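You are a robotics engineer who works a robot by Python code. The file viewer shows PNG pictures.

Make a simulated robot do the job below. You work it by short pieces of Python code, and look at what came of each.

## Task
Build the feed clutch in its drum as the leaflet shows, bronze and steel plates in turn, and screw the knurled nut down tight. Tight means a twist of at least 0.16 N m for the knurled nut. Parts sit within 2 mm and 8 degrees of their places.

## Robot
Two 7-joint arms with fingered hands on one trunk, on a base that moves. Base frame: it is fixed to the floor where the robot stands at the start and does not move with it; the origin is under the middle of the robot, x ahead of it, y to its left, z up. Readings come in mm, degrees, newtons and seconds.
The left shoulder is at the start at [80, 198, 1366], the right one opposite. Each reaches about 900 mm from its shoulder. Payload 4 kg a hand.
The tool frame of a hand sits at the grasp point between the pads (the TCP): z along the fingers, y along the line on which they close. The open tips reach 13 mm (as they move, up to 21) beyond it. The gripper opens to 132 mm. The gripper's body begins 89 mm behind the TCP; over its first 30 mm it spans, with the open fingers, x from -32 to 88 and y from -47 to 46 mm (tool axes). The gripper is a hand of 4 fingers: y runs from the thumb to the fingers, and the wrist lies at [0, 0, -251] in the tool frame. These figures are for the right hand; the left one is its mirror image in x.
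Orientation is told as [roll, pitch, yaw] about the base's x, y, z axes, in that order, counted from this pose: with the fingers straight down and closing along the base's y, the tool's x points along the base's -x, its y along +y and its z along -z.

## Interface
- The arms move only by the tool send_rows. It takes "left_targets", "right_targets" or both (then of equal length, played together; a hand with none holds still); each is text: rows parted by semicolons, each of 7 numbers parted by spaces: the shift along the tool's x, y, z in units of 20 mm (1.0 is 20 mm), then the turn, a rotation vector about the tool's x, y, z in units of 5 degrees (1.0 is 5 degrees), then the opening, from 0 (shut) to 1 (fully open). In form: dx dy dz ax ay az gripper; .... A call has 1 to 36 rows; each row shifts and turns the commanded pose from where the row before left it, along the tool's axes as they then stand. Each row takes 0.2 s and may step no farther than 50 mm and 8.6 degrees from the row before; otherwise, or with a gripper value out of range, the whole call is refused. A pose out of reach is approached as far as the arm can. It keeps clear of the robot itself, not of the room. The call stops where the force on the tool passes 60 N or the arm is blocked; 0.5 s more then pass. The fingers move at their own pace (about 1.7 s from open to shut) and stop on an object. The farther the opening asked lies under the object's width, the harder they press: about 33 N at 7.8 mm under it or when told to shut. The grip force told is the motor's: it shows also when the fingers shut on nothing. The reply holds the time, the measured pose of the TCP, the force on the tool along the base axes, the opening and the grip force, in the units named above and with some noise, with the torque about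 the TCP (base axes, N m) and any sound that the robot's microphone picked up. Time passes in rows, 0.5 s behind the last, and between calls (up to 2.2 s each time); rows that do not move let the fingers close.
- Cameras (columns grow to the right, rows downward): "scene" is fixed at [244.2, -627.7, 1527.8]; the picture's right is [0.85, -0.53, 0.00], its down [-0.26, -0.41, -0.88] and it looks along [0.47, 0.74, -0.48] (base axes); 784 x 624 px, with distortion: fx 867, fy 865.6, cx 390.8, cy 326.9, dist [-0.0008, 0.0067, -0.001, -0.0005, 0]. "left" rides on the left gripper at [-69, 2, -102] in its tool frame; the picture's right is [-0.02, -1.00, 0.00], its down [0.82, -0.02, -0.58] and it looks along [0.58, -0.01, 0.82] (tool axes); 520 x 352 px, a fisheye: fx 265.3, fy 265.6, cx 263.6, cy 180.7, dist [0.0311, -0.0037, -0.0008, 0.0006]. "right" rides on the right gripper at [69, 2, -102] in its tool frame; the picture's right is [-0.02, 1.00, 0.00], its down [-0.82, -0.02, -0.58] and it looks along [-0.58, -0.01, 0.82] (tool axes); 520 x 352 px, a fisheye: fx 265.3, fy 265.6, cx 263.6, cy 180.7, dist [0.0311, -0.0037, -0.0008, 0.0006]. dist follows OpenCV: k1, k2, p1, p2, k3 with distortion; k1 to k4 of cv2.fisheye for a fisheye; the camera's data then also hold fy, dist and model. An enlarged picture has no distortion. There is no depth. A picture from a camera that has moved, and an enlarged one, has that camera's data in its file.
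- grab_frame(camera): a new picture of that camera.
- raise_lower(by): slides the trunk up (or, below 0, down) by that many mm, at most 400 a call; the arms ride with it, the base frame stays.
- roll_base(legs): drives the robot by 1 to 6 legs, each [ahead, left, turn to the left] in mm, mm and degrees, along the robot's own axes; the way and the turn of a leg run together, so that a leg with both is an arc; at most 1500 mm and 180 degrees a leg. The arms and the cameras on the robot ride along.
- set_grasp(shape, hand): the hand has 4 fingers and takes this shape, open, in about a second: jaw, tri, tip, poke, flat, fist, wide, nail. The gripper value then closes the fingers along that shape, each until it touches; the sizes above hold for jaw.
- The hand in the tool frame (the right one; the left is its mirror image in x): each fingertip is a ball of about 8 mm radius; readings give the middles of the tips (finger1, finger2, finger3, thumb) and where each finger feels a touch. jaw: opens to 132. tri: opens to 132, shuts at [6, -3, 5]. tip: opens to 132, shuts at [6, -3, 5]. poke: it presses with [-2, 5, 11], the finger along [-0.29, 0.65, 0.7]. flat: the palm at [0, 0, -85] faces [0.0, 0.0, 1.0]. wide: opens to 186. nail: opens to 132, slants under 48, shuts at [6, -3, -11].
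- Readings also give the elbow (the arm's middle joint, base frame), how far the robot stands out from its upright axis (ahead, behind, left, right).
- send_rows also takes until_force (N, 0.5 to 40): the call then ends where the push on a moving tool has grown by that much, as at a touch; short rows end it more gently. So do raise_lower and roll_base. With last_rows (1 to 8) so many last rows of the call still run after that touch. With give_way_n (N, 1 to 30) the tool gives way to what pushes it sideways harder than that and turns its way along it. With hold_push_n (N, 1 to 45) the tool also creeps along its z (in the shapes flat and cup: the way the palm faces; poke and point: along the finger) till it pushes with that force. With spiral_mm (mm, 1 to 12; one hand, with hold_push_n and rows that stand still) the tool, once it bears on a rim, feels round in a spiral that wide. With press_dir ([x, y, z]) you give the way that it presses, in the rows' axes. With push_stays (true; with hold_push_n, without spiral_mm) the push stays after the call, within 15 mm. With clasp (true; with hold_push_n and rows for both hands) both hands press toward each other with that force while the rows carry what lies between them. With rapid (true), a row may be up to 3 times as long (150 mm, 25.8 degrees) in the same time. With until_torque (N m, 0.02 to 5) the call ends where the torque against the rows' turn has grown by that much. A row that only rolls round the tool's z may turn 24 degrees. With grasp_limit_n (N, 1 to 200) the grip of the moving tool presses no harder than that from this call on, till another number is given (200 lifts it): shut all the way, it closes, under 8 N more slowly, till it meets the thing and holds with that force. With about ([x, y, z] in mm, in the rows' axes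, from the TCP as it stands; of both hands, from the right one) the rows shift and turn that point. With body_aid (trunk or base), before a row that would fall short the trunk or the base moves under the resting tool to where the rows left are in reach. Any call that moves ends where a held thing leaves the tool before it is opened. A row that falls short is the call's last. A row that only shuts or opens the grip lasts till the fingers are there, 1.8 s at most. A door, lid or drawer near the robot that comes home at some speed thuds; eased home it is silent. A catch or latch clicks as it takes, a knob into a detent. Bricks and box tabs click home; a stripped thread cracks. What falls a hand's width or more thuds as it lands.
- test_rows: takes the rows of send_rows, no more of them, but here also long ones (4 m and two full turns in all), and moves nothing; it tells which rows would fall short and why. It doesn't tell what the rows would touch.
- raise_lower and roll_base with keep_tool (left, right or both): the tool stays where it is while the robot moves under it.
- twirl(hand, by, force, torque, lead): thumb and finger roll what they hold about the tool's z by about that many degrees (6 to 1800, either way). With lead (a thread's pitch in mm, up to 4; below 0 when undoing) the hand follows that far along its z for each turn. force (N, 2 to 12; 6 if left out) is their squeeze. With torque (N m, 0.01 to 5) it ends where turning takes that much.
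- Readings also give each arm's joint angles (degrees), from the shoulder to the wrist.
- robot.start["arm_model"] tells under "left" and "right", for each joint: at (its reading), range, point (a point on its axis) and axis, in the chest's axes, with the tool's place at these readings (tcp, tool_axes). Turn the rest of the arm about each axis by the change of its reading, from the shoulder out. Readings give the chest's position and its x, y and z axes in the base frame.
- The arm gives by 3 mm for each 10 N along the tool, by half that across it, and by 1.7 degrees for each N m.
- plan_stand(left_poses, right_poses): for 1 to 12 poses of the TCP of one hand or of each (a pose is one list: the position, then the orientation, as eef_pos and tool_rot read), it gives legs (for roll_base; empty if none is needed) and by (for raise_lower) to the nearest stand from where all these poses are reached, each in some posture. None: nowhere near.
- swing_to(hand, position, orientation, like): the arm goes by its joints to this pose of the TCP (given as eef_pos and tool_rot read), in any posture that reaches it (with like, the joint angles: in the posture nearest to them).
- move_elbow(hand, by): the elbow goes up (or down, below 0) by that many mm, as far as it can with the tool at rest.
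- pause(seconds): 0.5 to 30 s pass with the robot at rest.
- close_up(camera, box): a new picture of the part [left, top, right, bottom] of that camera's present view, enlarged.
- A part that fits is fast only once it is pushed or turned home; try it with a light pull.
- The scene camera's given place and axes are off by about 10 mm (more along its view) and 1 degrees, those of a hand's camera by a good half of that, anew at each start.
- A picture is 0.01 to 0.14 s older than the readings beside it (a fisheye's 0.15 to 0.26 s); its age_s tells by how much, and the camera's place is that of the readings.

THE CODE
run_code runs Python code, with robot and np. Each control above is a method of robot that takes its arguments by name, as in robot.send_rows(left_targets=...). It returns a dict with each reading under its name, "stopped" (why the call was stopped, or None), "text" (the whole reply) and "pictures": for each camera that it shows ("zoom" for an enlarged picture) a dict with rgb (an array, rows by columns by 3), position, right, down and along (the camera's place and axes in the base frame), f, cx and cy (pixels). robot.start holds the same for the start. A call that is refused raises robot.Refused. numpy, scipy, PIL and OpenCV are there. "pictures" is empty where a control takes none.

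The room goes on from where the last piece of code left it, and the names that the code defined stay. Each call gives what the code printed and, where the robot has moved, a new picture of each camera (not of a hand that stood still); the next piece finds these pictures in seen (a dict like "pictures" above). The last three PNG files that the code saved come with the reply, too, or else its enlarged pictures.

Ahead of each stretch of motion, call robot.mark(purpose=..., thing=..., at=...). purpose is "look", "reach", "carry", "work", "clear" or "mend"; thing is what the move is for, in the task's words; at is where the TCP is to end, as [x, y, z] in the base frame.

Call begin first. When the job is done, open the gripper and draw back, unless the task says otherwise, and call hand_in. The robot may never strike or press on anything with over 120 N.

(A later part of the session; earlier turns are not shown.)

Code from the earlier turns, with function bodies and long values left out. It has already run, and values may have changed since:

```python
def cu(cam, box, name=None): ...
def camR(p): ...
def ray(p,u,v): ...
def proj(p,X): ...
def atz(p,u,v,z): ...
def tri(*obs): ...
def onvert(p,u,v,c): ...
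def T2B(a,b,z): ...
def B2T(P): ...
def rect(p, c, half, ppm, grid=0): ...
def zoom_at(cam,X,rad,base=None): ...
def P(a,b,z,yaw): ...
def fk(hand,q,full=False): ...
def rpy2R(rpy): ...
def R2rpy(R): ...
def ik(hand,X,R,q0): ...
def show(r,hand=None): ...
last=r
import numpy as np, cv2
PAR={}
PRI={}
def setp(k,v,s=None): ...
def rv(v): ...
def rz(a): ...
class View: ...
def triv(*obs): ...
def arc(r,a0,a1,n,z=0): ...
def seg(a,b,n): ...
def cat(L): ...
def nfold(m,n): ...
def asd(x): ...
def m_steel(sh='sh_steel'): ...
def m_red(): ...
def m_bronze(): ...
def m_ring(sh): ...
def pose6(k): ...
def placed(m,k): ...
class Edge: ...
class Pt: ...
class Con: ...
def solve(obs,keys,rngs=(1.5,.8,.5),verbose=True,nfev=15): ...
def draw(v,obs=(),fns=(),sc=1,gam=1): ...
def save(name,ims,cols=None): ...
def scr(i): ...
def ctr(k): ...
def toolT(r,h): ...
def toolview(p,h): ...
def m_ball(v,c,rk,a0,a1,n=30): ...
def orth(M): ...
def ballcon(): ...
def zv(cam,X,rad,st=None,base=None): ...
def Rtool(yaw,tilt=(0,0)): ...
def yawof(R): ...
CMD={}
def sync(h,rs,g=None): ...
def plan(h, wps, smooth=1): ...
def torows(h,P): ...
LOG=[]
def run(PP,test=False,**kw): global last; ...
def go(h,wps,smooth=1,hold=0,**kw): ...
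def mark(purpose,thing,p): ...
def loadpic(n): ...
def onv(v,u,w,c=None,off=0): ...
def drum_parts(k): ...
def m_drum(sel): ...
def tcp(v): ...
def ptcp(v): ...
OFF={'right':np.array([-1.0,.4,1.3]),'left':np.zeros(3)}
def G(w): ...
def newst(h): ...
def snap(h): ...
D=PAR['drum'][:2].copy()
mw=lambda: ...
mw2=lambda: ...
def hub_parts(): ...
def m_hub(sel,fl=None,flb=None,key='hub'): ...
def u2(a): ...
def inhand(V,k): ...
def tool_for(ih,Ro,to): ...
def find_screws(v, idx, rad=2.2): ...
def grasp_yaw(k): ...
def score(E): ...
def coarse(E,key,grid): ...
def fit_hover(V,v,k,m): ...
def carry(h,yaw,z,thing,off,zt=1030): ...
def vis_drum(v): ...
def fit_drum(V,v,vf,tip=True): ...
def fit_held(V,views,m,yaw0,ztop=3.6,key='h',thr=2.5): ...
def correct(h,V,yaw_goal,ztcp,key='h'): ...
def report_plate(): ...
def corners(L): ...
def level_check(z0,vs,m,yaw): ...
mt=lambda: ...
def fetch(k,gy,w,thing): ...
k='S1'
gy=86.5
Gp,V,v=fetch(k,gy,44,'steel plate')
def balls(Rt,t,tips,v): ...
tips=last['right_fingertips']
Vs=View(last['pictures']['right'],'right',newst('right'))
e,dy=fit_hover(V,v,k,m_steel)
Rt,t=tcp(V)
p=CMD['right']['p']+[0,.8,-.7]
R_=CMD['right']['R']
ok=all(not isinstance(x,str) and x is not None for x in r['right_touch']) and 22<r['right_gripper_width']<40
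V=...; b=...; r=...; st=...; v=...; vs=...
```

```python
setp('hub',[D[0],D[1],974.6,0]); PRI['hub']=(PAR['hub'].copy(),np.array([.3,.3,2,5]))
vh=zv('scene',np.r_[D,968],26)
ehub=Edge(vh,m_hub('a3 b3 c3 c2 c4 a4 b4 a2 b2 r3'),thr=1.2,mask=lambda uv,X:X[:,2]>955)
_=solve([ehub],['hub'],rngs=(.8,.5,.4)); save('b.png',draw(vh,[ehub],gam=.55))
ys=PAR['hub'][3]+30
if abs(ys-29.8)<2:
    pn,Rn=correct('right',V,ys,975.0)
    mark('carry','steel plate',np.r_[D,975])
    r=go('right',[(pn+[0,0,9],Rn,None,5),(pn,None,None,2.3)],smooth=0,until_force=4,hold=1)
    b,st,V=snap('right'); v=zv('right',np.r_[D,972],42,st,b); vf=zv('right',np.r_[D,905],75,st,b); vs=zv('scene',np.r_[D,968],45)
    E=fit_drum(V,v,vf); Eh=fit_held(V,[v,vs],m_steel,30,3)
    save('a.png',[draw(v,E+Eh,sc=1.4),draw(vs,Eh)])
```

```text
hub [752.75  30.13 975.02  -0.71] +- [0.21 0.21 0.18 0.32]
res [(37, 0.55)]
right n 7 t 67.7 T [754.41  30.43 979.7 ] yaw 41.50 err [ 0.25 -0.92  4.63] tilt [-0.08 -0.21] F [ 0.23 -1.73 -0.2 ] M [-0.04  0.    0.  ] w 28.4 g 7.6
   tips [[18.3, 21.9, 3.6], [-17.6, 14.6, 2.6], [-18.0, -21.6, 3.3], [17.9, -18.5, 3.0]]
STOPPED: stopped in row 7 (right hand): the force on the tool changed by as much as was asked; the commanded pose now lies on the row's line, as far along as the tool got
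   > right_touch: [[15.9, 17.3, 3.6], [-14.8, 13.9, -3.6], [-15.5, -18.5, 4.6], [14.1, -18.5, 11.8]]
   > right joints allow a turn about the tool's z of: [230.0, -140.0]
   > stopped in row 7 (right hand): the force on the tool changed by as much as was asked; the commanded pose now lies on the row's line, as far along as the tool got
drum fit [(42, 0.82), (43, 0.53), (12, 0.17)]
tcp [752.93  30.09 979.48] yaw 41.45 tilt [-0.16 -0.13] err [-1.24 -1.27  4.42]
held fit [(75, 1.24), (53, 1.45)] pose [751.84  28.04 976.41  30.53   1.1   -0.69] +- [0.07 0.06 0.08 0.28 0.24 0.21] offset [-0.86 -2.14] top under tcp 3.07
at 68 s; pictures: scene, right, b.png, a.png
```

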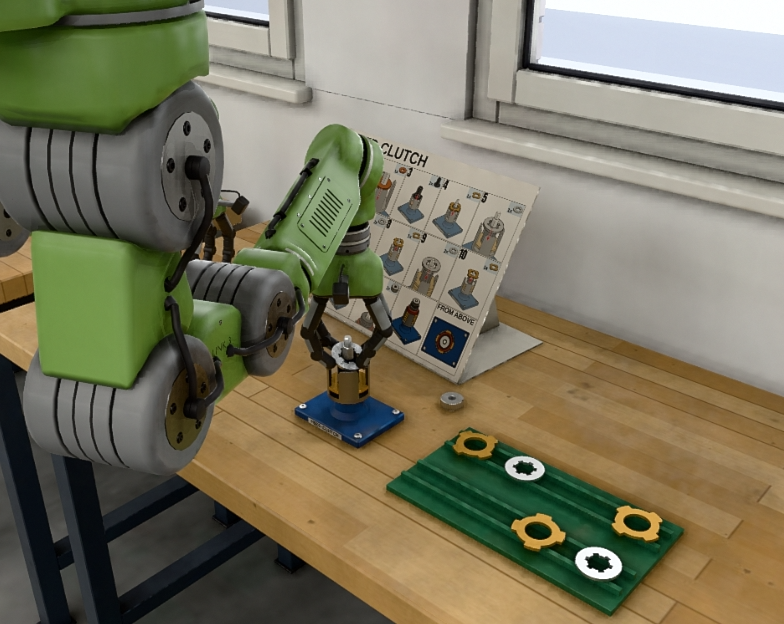

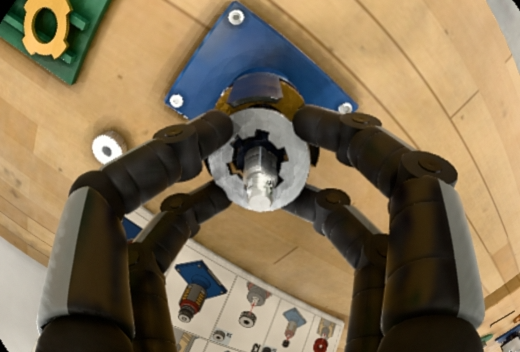

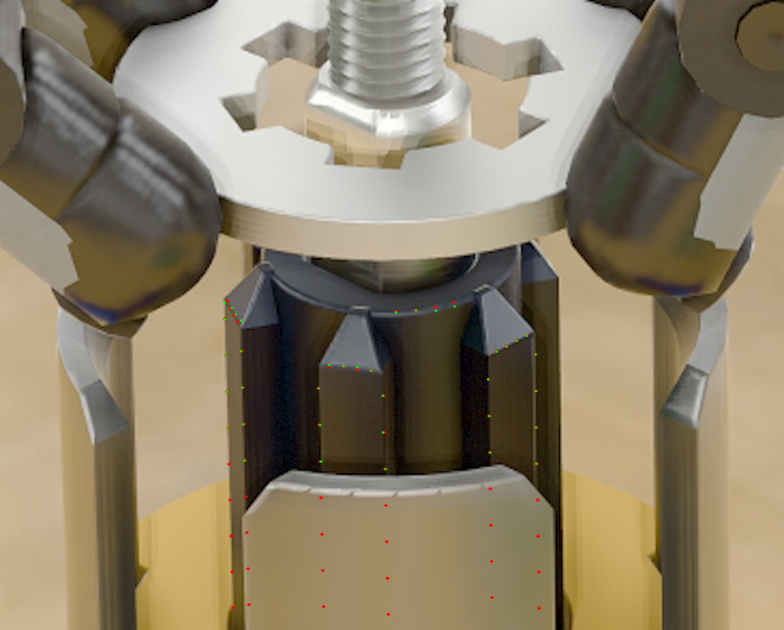

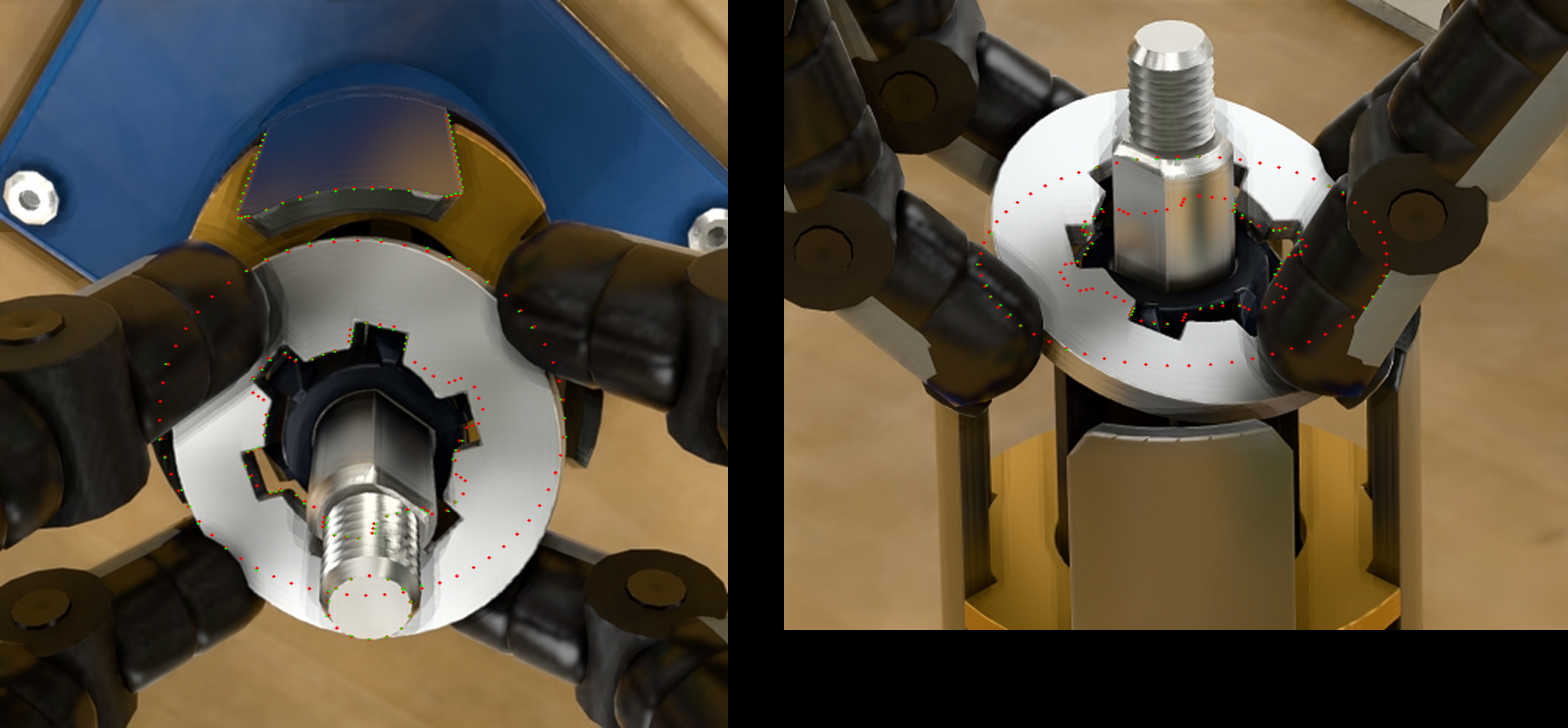

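```python
CMD['right']['p'][2]=tcp(V)[1][2]-.8
setp('h',[D[0],D[1],977.5,30,20,-3]); PRI['h']=(PAR['h'].copy(),np.array([9,9,9,9,20,20]))
Eh=[Edge(x,placed(m_steel,'h'),thr=2.5) for x in (v,vs)]
g=np.arange(-2.4,2.5,.8)
for _ in range(3):
    coarse(Eh,'h',{2:np.arange(-3,3.1,1),4:np.arange(-9,9.1,1.5),5:np.arange(-9,9.1,1.5)}); coarse(Eh,'h',{0:g,1:g,3:np.arange(-4,4.1,1)})
_=solve(Eh,['h'],rngs=(1.5,1,.6,.4))
def report_steel():
    Ro,to=pose6('h'); print('offset',PAR['h'][:2]-D)
    for a in range(0,360,45): q=Ro@rz(a-PAR['h'][3])@[23.4,0,-3.5]+to-np.r_[D,0]; print('rim',a,np.hypot(*q[:2]).round(2),q[2].round(1),end='; ')
    print()
    for a in range(0,360,60): q=Ro@rz(a-30)@[11.36,0,-3.5]+to-np.r_[D,0]; print('tooth',a,np.hypot(*q[:2]).round(2),q[2].round(1),end='; ')
    print()
report_steel()
save('a.png',[draw(v,Eh,sc=1.4),draw(vs,Eh)])
```

```text
h [752.55  27.8  978.2   29.58  24.77  -3.54] +- [0.05 0.05 0.05 0.16 0.19 0.15]
res [(117, 0.34), (103, 0.39)]
offset [-0.15 -2.38]
rim 0 23.45 976.4; rim 45 21.46 983.0; rim 90 20.34 984.8; rim 135 21.99 981.0; rim 180 23.31 973.6; rim 225 22.6 967.1; rim 270 22.16 965.2; rim 315 23.3 969.1; 
tooth 0 11.45 975.7; tooth 60 9.73 979.5; tooth 120 9.91 978.8; tooth 180 11.3 974.4; tooth 240 11.2 970.6; tooth 300 11.51 971.2;
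at 68 s; pictures: a.png
```

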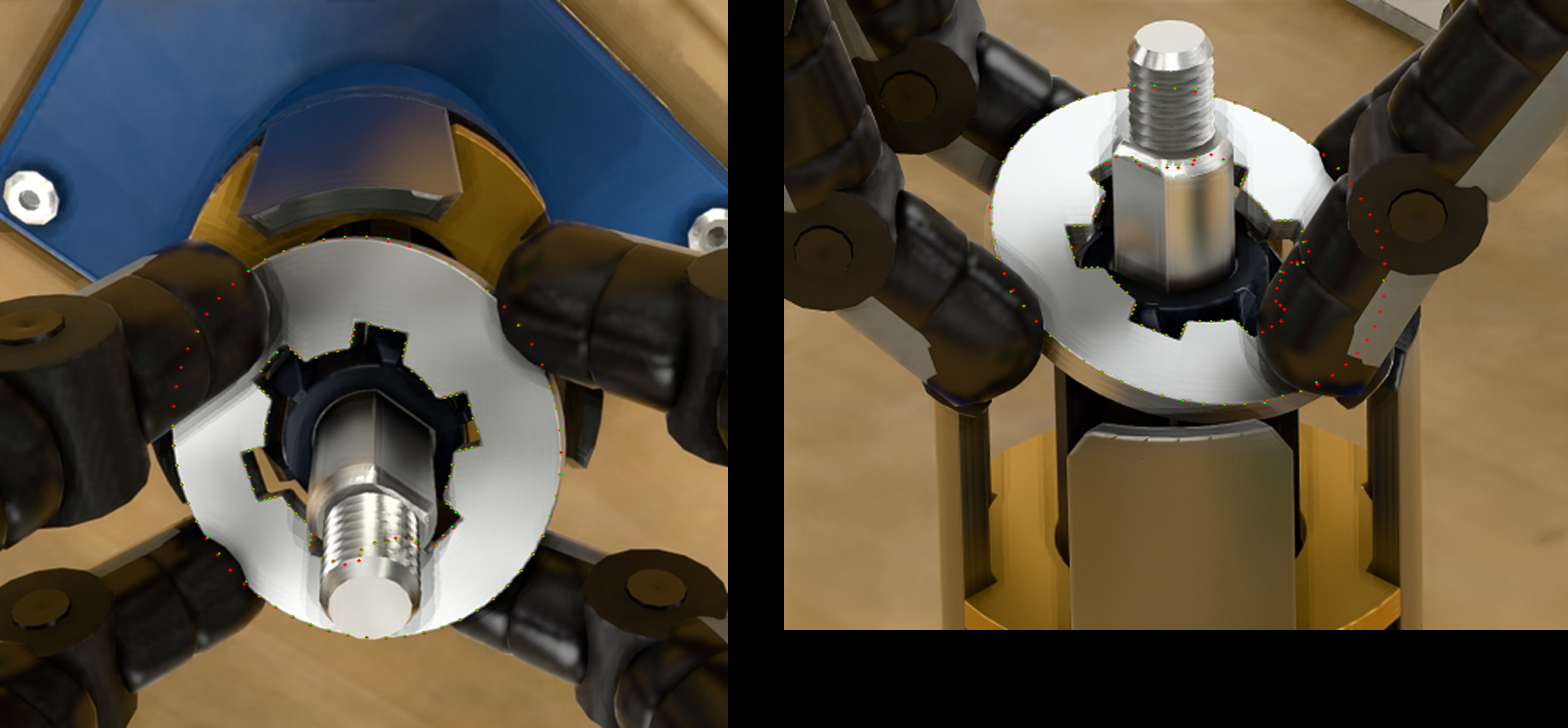

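```python
mark('mend','steel plate',np.r_[D,980])
r=go('right',[(None,None,G(44),1)],smooth=0)
b,st,V=snap('right'); v=zv('right',np.r_[D,965],42,st,b); vf=zv('right',np.r_[D,905],75,st,b); vs=zv('scene',np.r_[D,960],48)
save('a.png',[draw(v,sc=1.3),draw(vs)])
```

```text
right n 1 t 69.0 T [755.05  32.65 979.7 ] yaw 41.50 err [0.88 1.29 1.02] tilt [-0.15 -0.13] F [ 0.21 -0.37  0.4 ] M [ 0.    0.01 -0.01] w 44.0 g 0.0
   tips [[18.4, 31.2, 5.3], [-17.8, 28.9, 5.2], [-18.2, -30.4, 5.4], [18.9, -28.4, 4.6]]
   > left_mean force: [-0.1, -0.32, 0.06]
   > right_mean force: [0.37, -0.75, -0.18]
   > right joints allow a turn about the tool's z of: [230.0, -140.0]
at 69 s; pictures: scene, right, a.png
```

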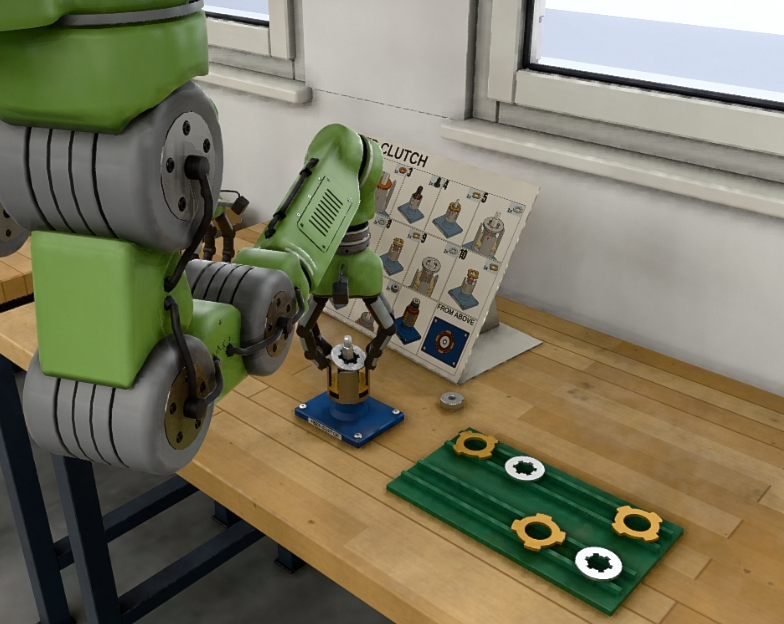

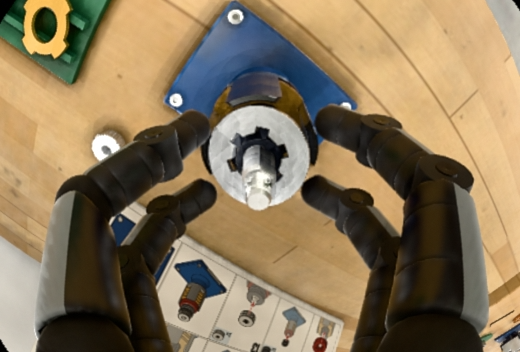

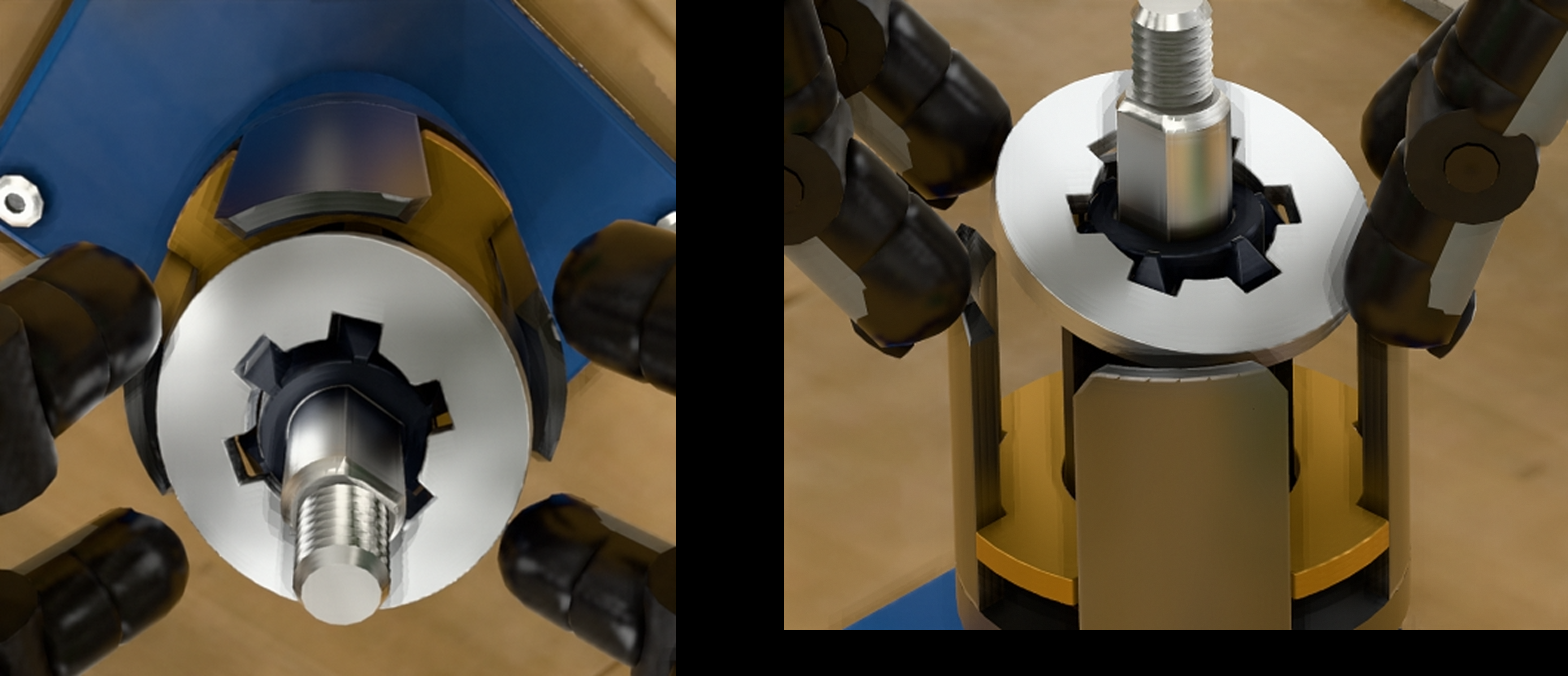

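```python
E=fit_drum(V,v,vf)
def refit(views,m):
    PRI['h']=(PAR['h'].copy(),np.array([9,9,9,9,20,20]))
    Eh=[Edge(x,placed(m,'h'),thr=2.5) for x in views]; g=np.arange(-1.6,1.7,.8)
    for _ in range(3):
        coarse(Eh,'h',{2:np.arange(-3,3.1,1),4:np.arange(-9,9.1,1.5),5:np.arange(-9,9.1,1.5)}); coarse(Eh,'h',{0:g,1:g,2:[-1,0,1],3:np.arange(-4,4.1,2)})
    _=solve(Eh,['h'],rngs=(1.5,1,.6,.4)); return Eh
PAR['h'][2]-=3; PAR['h'][4]=20
Eh=refit((v,vs),m_steel); report_steel()
save('a.png',[draw(v,Eh,sc=1.4),draw(vs,Eh)])
```

```text
drum fit [(42, 0.41), (42, 0.78), (14, 0.17)]
tcp [752.83  30.58 980.06] yaw 41.47 tilt [-0.15 -0.11] err [-1.33 -0.78  1.37]
h [752.31  28.34 976.06  29.39  20.94  -3.5 ] +- [0.04 0.04 0.05 0.16 0.16 0.13]
res [(123, 0.31), (117, 0.27)]
offset [-0.39 -1.83]
rim 0 23.19 974.2; rim 45 21.83 979.7; rim 90 21.28 981.2; rim 135 22.62 977.7; rim 180 23.54 971.4; rim 225 22.89 965.9; rim 270 22.44 964.4; rim 315 23.15 967.9; 
tooth 0 11.19 973.4; tooth 60 10.1 976.6; tooth 120 10.5 976.0; tooth 180 11.52 972.2; tooth 240 11.28 969.0; tooth 300 11.31 969.6;
at 69 s; pictures: a.png
```

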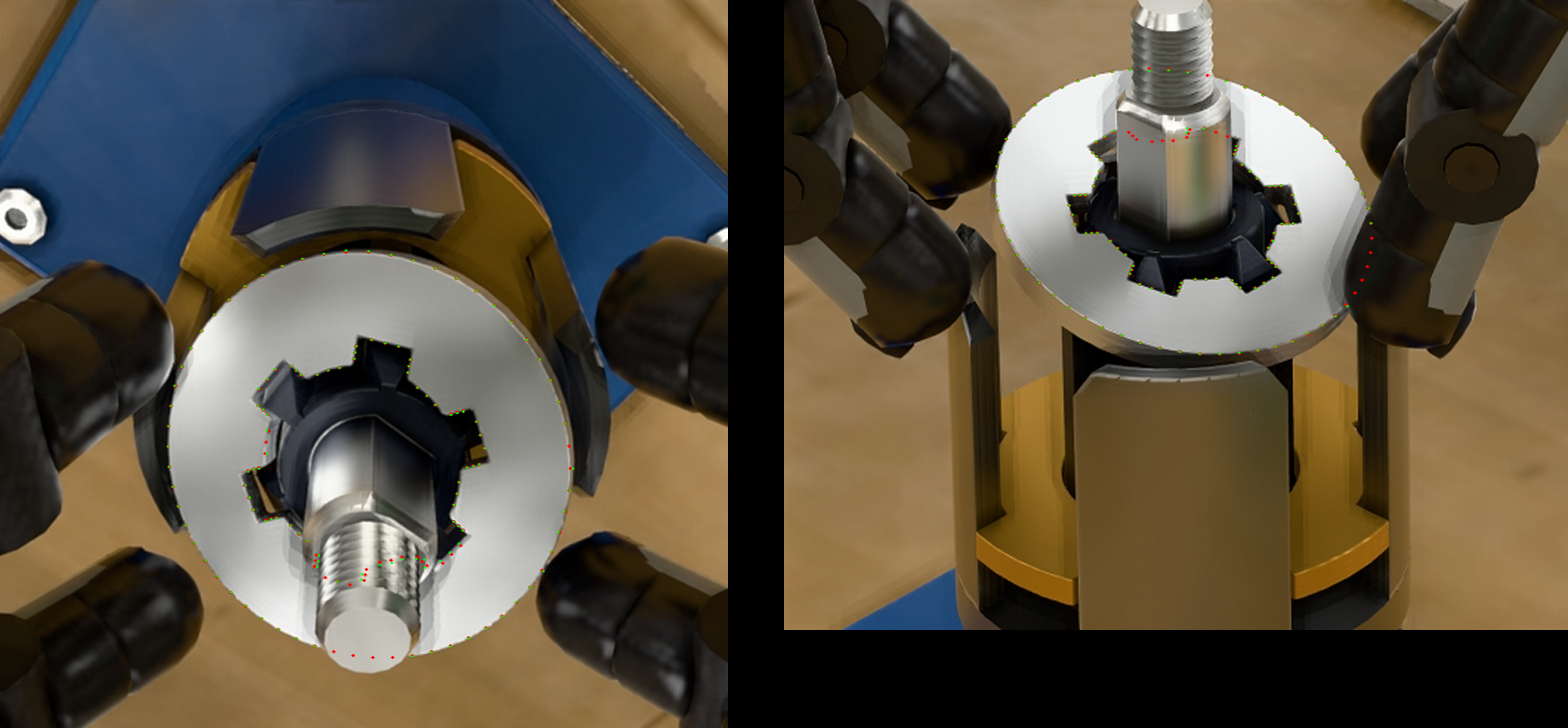

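```python
off=np.array([-1.5,-.9,.9]); u=np.r_[u2(80.5),0]
mark('mend','steel plate',np.r_[D,983])
r=go('right',[(np.r_[D,1001]-off,None,None,11),(np.r_[D,1005]-2*u-off,80.5,G(4),5),(np.r_[D,1000.5]-2*u-off,None,None,4.5)],hold=1)
b,st,V=snap('right'); v=zv('right',np.r_[D,985],42,st,b); vf=zv('right',np.r_[D,905],75,st,b); vs=zv('scene',np.r_[D,980],45)
E=fit_drum(V,v,vf)
save('a.png',[draw(v,E,fns=[placed(m_steel,'h')],sc=1.3),draw(vs,fns=[placed(m_steel,'h')])])
```

```text
right n 10 t 71.3 T [ 753.11   29.87 1002.2 ] yaw 80.80 err [-0.76  0.77  2.6 ] tilt [ 0.08 -0.11] F [-0.65 -0.44 -0.7 ] M [-0.   -0.01  0.01] w 4.4 g 0.0
   tips [[17.7, 9.6, 4.7], [-17.5, 9.9, 4.2], [-18.2, -9.3, 5.0], [18.7, -9.2, 5.6]]
   > right joints allow a turn about the tool's z of: [270.0, -100.0]
drum fit [(49, 0.33), (33, 0.51), (13, 0.13)]
tcp [ 752.82   28.69 1001.17] yaw 80.73 tilt [0.06 0.01] err [-1.05 -0.41  1.57]
at 71 s; pictures: scene, right, a.png
```

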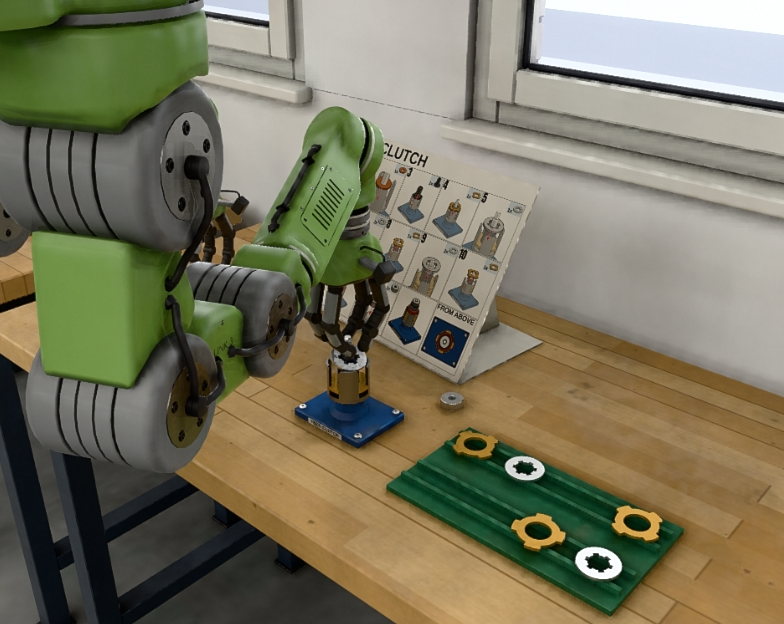

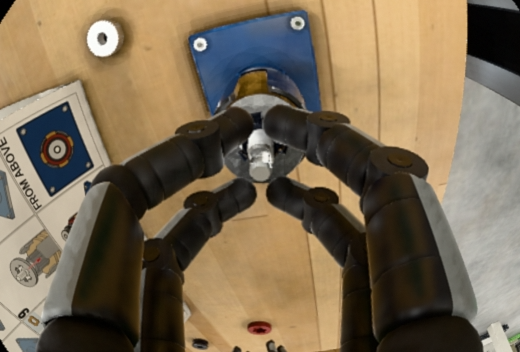

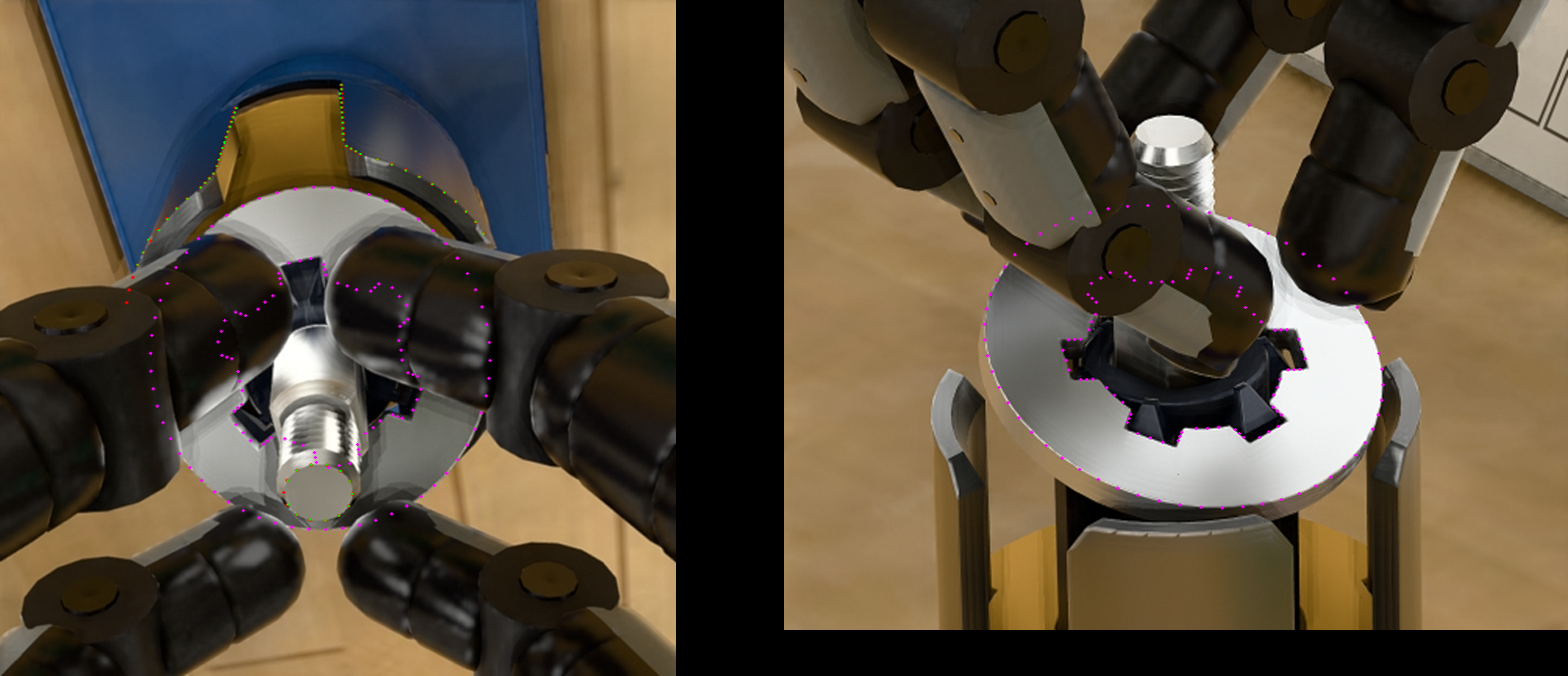

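```python
off=tcp(V)[1]-CMD['right']['p']; off[2]=1.2
r=go('right',[(np.r_[D,997.5]-2*u-off,None,None,3),(np.r_[D,991]+1.5*u-off,None,None,1.3),(np.r_[D,983.5]+1.2*u-off,None,None,1.3)],smooth=0,until_force=4)
b,st,V=snap('right'); v=zv('right',np.r_[D,965],42,st,b); vf=zv('right',np.r_[D,905],75,st,b); vs=zv('scene',np.r_[D,960],48)
save('a.png',[draw(v,sc=1.3),draw(vs)])
```

```text
right n 14 t 74.5 T [753.22  31.71 984.5 ] yaw 80.70 err [-0.73 -0.05  2.2 ] tilt [ 0.08 -0.11] F [ 0.11  0.38 -0.8 ] M [-0.01 -0.02 -0.03] w 4.3 g 0.0
   tips [[17.7, 9.6, 4.7], [-17.5, 9.9, 4.2], [-18.2, -9.3, 5.0], [18.7, -9.2, 5.6]]
   > right joints allow a turn about the tool's z of: [270.0, -100.0]
at 75 s; pictures: scene, right, a.png
```

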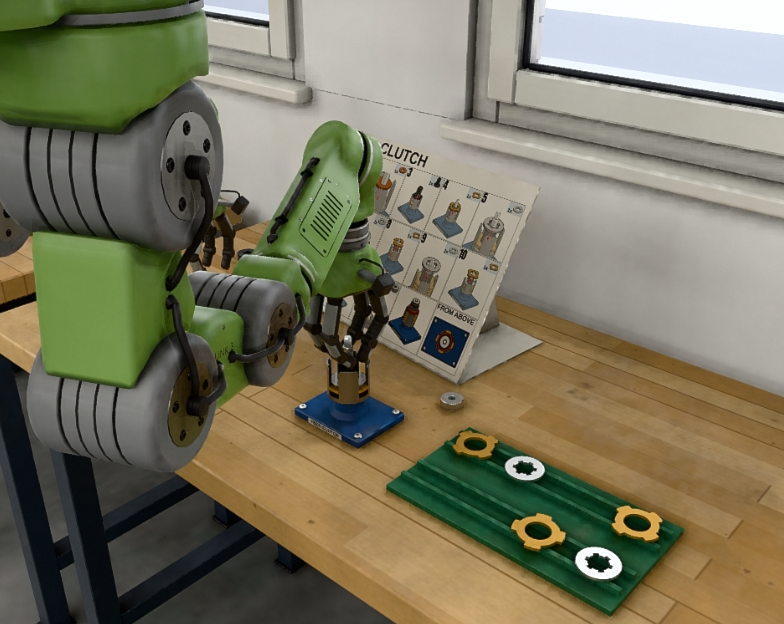

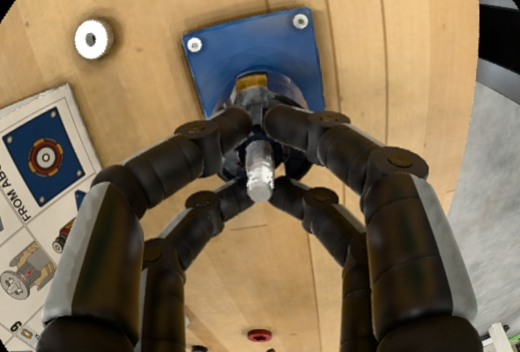

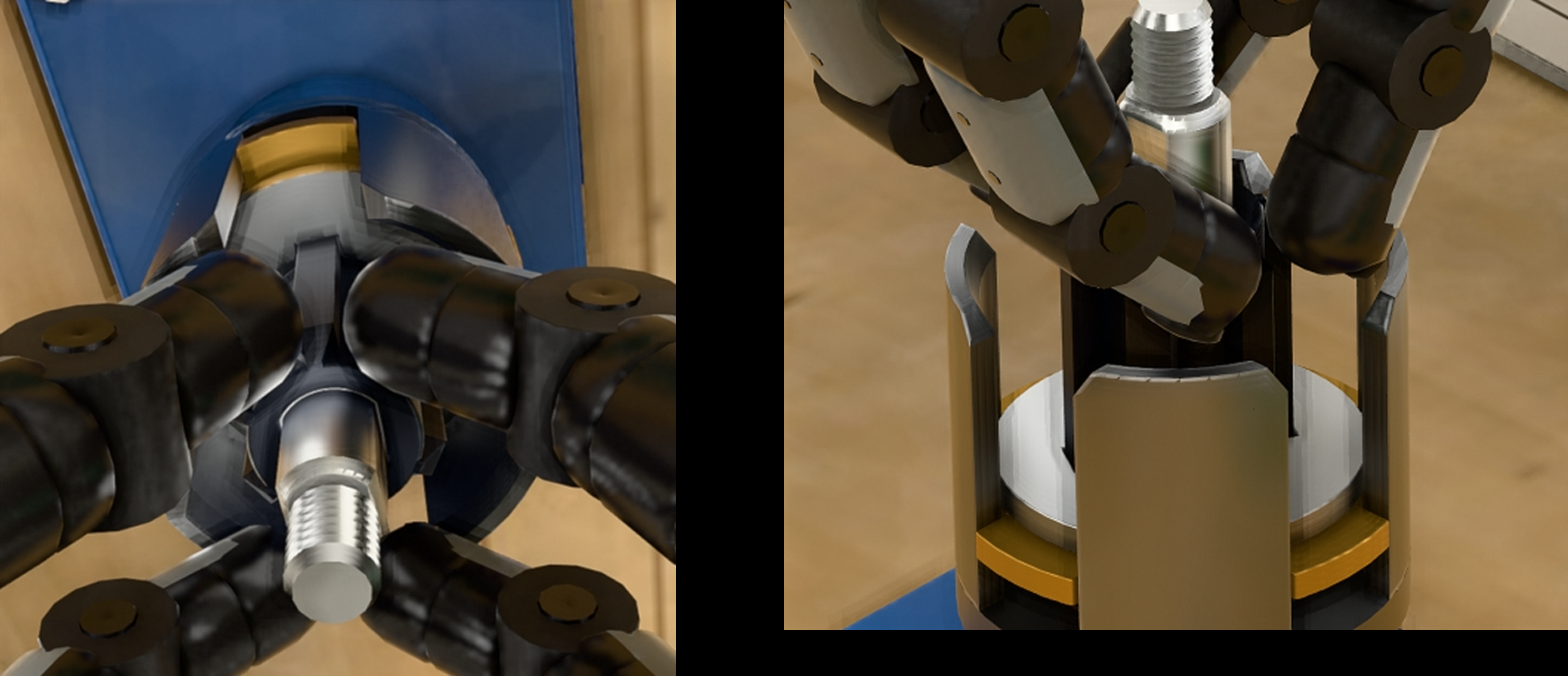

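```python
ms=lambda:cat([arc(23.4,168,192,8),arc(23.4,258,282,8),arc(23.4,168,192,8,-3.5),arc(23.4,258,282,8,-3.5)])
e=level_check(941.2,vs,ms,0)
def fetch(k,gy,w,thing,zh=14):
    h='right'; Gp=np.r_[PAR[k][:2],903.8]; off=np.array([-1.8,-.2,1.6]); p=CMD[h]['p']; y0=yawof(CMD[h]['R']); d=Gp[:2]-D; u=d/np.linalg.norm(d)
    wp=[(np.r_[p[:2],1012],None,None,20),(np.r_[D+u*8,1031],None,None,20),(np.r_[D+u*65,1024],y0+(gy-y0)*.3,G(w),34),(Gp+np.r_[-u*14,48]-off,gy,None,44),(Gp+[0,0,zh]-off,gy,None,14)]
    mark('reach',thing,Gp+[0,0,zh]); r=go(h,wp,hold=2); print('chest',r['chest position'])
    b,st,V=snap(h); v=zv(h,PAR[k][:3],45,st,b); return Gp,V,v
k='B1'; gy=107
Gp,V,v=fetch(k,gy,55,'bronze plate')
e,dy=fit_hover(V,v,k,m_bronze); save('a.png',draw(v,[e],sc=1.3))
```

```text
top plate [752.68  30.2  942.12   0.     0.52  -0.67] 32
right n 15 t 77.6 T [ 796.61 -148.22  919.7 ] yaw 107.30 err [ 0.45 -0.44  3.5 ] tilt [ 0.15 -0.16] F [-0.45  0.23 -0.3 ] M [ 0.01 -0.01  0.  ] w 54.6 g 0.0
   tips [[18.6, 35.2, 5.5], [-19.1, 34.9, 4.9], [-18.3, -35.3, 5.2], [19.8, -35.5, 4.6]]
   > left_mean force: [-0.28, 0.41, -0.23]
   > right_mean force: [0.55, -0.22, -0.31]
   > right joints allow a turn about the tool's z of: [330.0, -30.0]
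chest [252.8, 114.4, 1366.7]
edges 119 median px 0.18514605203907575
tcp [ 795.43 -149.32  917.71] yaw 107.08 tilt [ 0.09 -0.23] err [-0.73 -1.55  1.51]
part in tool [-1.68  0.64 17.59]
at 78 s; pictures: scene, right, a.png
```

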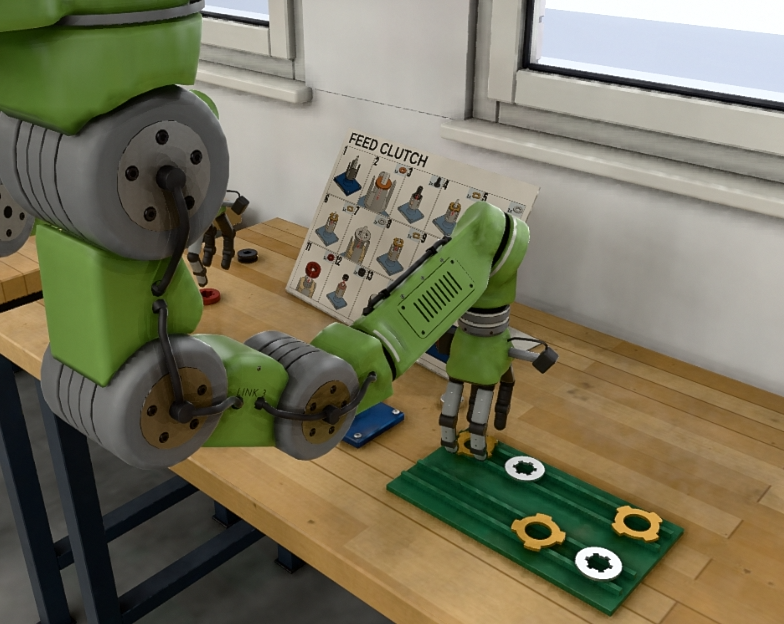

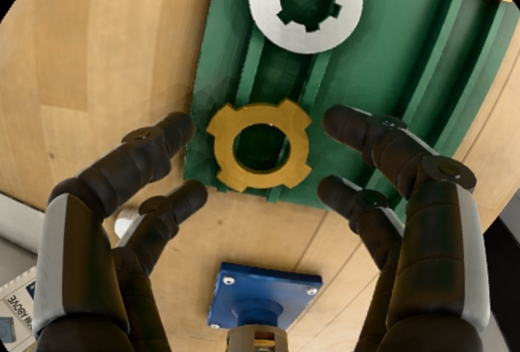

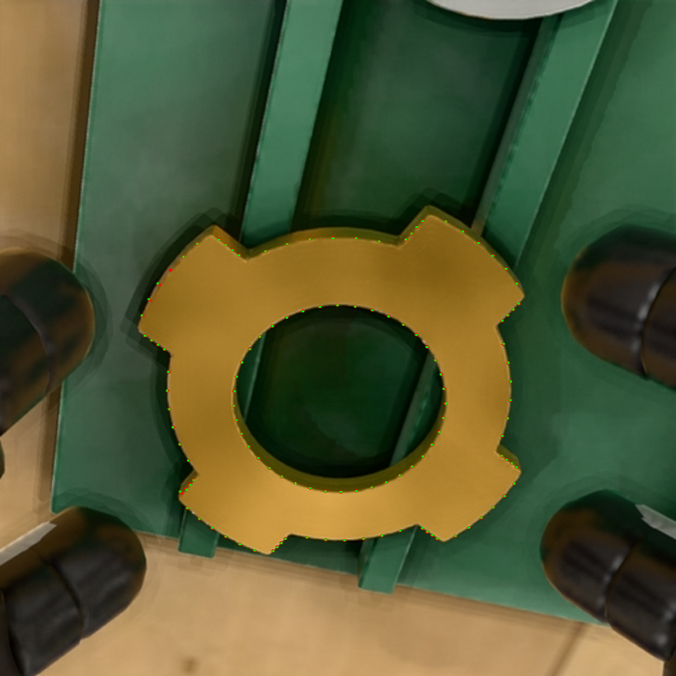

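```python
def sink_and_grip(k,gy,dy,Gp,thing,N,m):
    mark('reach',thing,Gp)
    r=go('right',[(Gp+[0,0,6]-OFF['right'],gy-dy,None,8),(Gp-OFF['right'],None,None,6)],smooth=0,until_force=6,hold=1)
    assert not r['stopped']
    b,st,V=snap('right'); v=zv('right',PAR[k][:3],45,st,b); e,_=fit_hover(V,v,k,m)
    d=Gp-tcp(V)[1]; print('left to correct',d); assert np.abs(d).max()<2.2 and np.median(abs(e.res()))*e.sig<.6
    p=CMD['right']['p']+d*[1,1,.7]; R_=CMD['right']['R']
    rows=[(p,R_,CMD['right']['g'])] if np.abs(d).max()>.5 else []
    if not rows: p=CMD['right']['p']
    r=run({'right':rows+[(p,R_,0)]},grasp_limit_n=N); return r
r=sink_and_grip(k,gy,dy,Gp,'bronze plate',7,m_bronze)
b,st,V=snap('right'); v=zv('right',PAR[k][:3],45,st,b); save('a.png',draw(v,sc=1.3))
```

```text
right n 4 t 78.7 T [ 796.13 -147.35  903.7 ] yaw 107.20 err [ 1.05 -0.92  1.41] tilt [ 0.15 -0.16] F [-0.87  0.25  0.1 ] M [ 0.02 -0.02  0.02] w 54.6 g 0.1
   tips [[18.6, 35.2, 5.5], [-19.1, 34.9, 4.9], [-18.3, -35.3, 5.2], [19.8, -35.5, 4.6]]
   > right joints allow a turn about the tool's z of: [330.0, -30.0]
edges 119 median px 0.20236894480865447
tcp [ 794.08 -147.09  903.94] yaw 107.09 tilt [ 0.08 -0.08] err [-0.99 -0.67  1.65]
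part in tool [0.91 0.01 3.83]
left to correct [ 0.27 -0.88 -0.14]
right n 2 t 79.9 T [ 796.18 -148.61  905.2 ] yaw 107.10 err [ 0.83 -1.31  3.01] tilt [ 0.15 -0.16] F [-0.41  0.01  0.7 ] M [-0.01  0.05 -0.09] w 43.2 g 7.5
   tips [[18.4, 29.9, 4.9], [-18.2, 29.1, 4.8], [-18.3, -29.9, 5.7], [19.7, -28.9, 5.6]]
   > right_touch: [[15.3, 25.8, 5.9], [-14.9, 25.1, 4.7], [-15.9, -25.0, 6.5], [16.0, -24.1, 4.8]]
   > right joints allow a turn about the tool's z of: [330.0, -30.0]
at 80 s; pictures: scene, right, a.png
```

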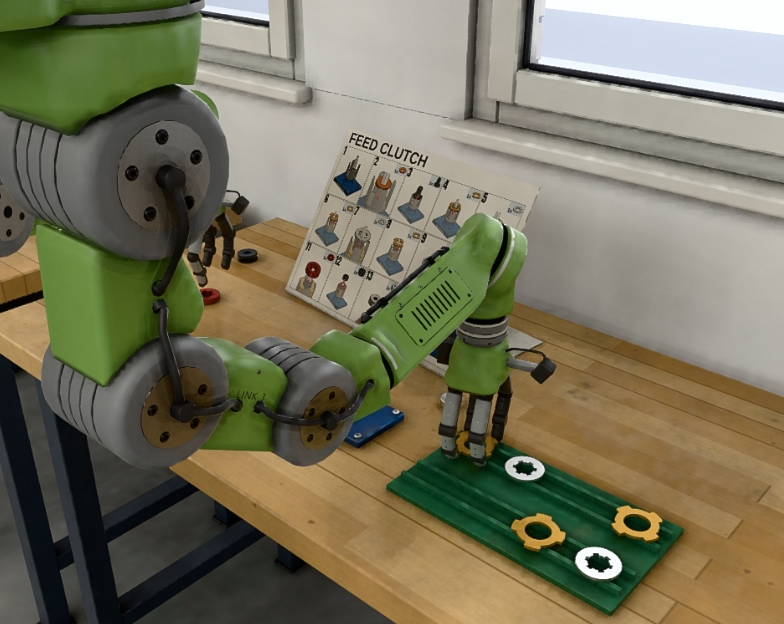

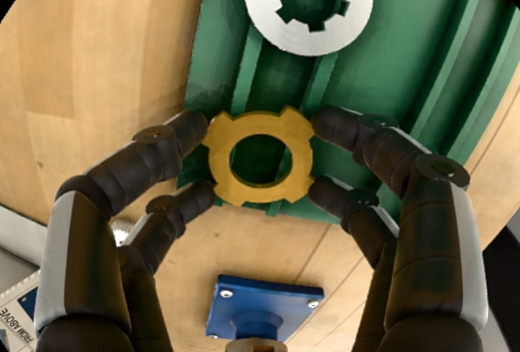

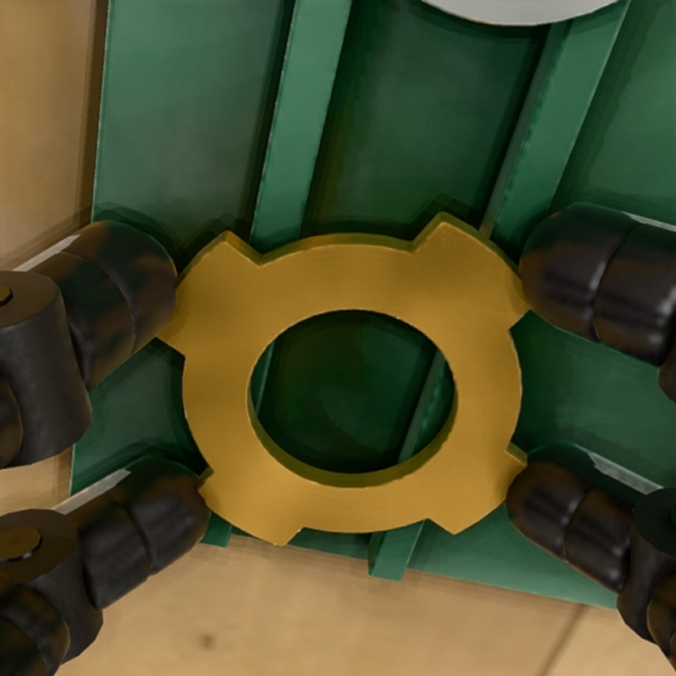

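```python
def carry(h,yaw,z,thing,off,zt=1030):
    p0=CMD[h]['p']; y0=yawof(CMD[h]['R']); d=D-p0[:2]; L=np.linalg.norm(d); u=d/L; off=np.array(off)
    w=[(p0+[0,0,3],None,None,3),(p0+[0,0,12],None,None,9),(p0+np.r_[u*12,45],y0+(yaw-y0)*.1,None,30),(np.r_[D-u*75,zt-6],y0+(yaw-y0)*.8,None,46),(np.r_[D-u*8,zt]-off,yaw,None,34),(np.r_[D,zt-8]-off,yaw,None,12),(np.r_[D,z]-off,yaw,None,12)]
    mark('carry',thing,np.r_[D,z]); return go(h,w,hold=2)
def look_drum(h,m,yaw0,zt=3.5,z=None):
    global b,st,V,v,vf,vs,E,Eh
    b,st,V=snap(h); z=CMD[h]['p'][2]-3 if z is None else z
    v=zv(h,np.r_[D,z],42,st,b); vf=zv(h,np.r_[D,905],75,st,b); vs=zv('scene',np.r_[D,z-6],45)
    E=fit_drum(V,v,vf); Eh=fit_held(V,[v,vs],m,yaw0,zt)
    save('a.png',[draw(v,E+Eh,sc=1.4),draw(vs,Eh)])
r=carry('right',133,987,'bronze plate',[-1.3,-.7,1.0])
look_drum('right',m_bronze,0)
```

```text
right n 16 t 83.2 T [754.29  31.09 988.4 ] yaw 133.40 err [0.29 0.22 2.4 ] tilt [ 0.07 -0.07] F [ 0.18 -0.47 -0.5 ] M [-0.    0.02  0.  ] w 43.0 g 6.7
   tips [[18.8, 28.8, 5.1], [-18.2, 29.1, 4.8], [-18.3, -29.9, 5.7], [19.7, -28.9, 5.6]]
   > left_mean force: [0.13, -0.22, -0.09]
   > right_mean force: [0.43, 0.3, -0.71]
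   > right_touch: [[14.4, 23.8, 4.7], [-15.4, 24.4, 4.6], [-15.3, -24.7, 4.9], [15.7, -24.4, 5.2]]
   > right joints allow a turn about the tool's z of: [320.0, -40.0]
drum fit [(41, 0.5), (35, 0.5), (12, 0.27)]
tcp [752.94  30.05 987.28] yaw 133.25 tilt [-0.07 -0.14] err [-1.06 -0.82  1.28]
held fit [(110, 0.61), (45, 1.21)] pose [752.6   30.19 983.8    0.18  -0.42  -0.15] +- [0.04 0.05 0.05 0.14 0.15 0.16] offset [-0.1   0.02] top under tcp 3.48
at 83 s; pictures: scene, right, a.png
```

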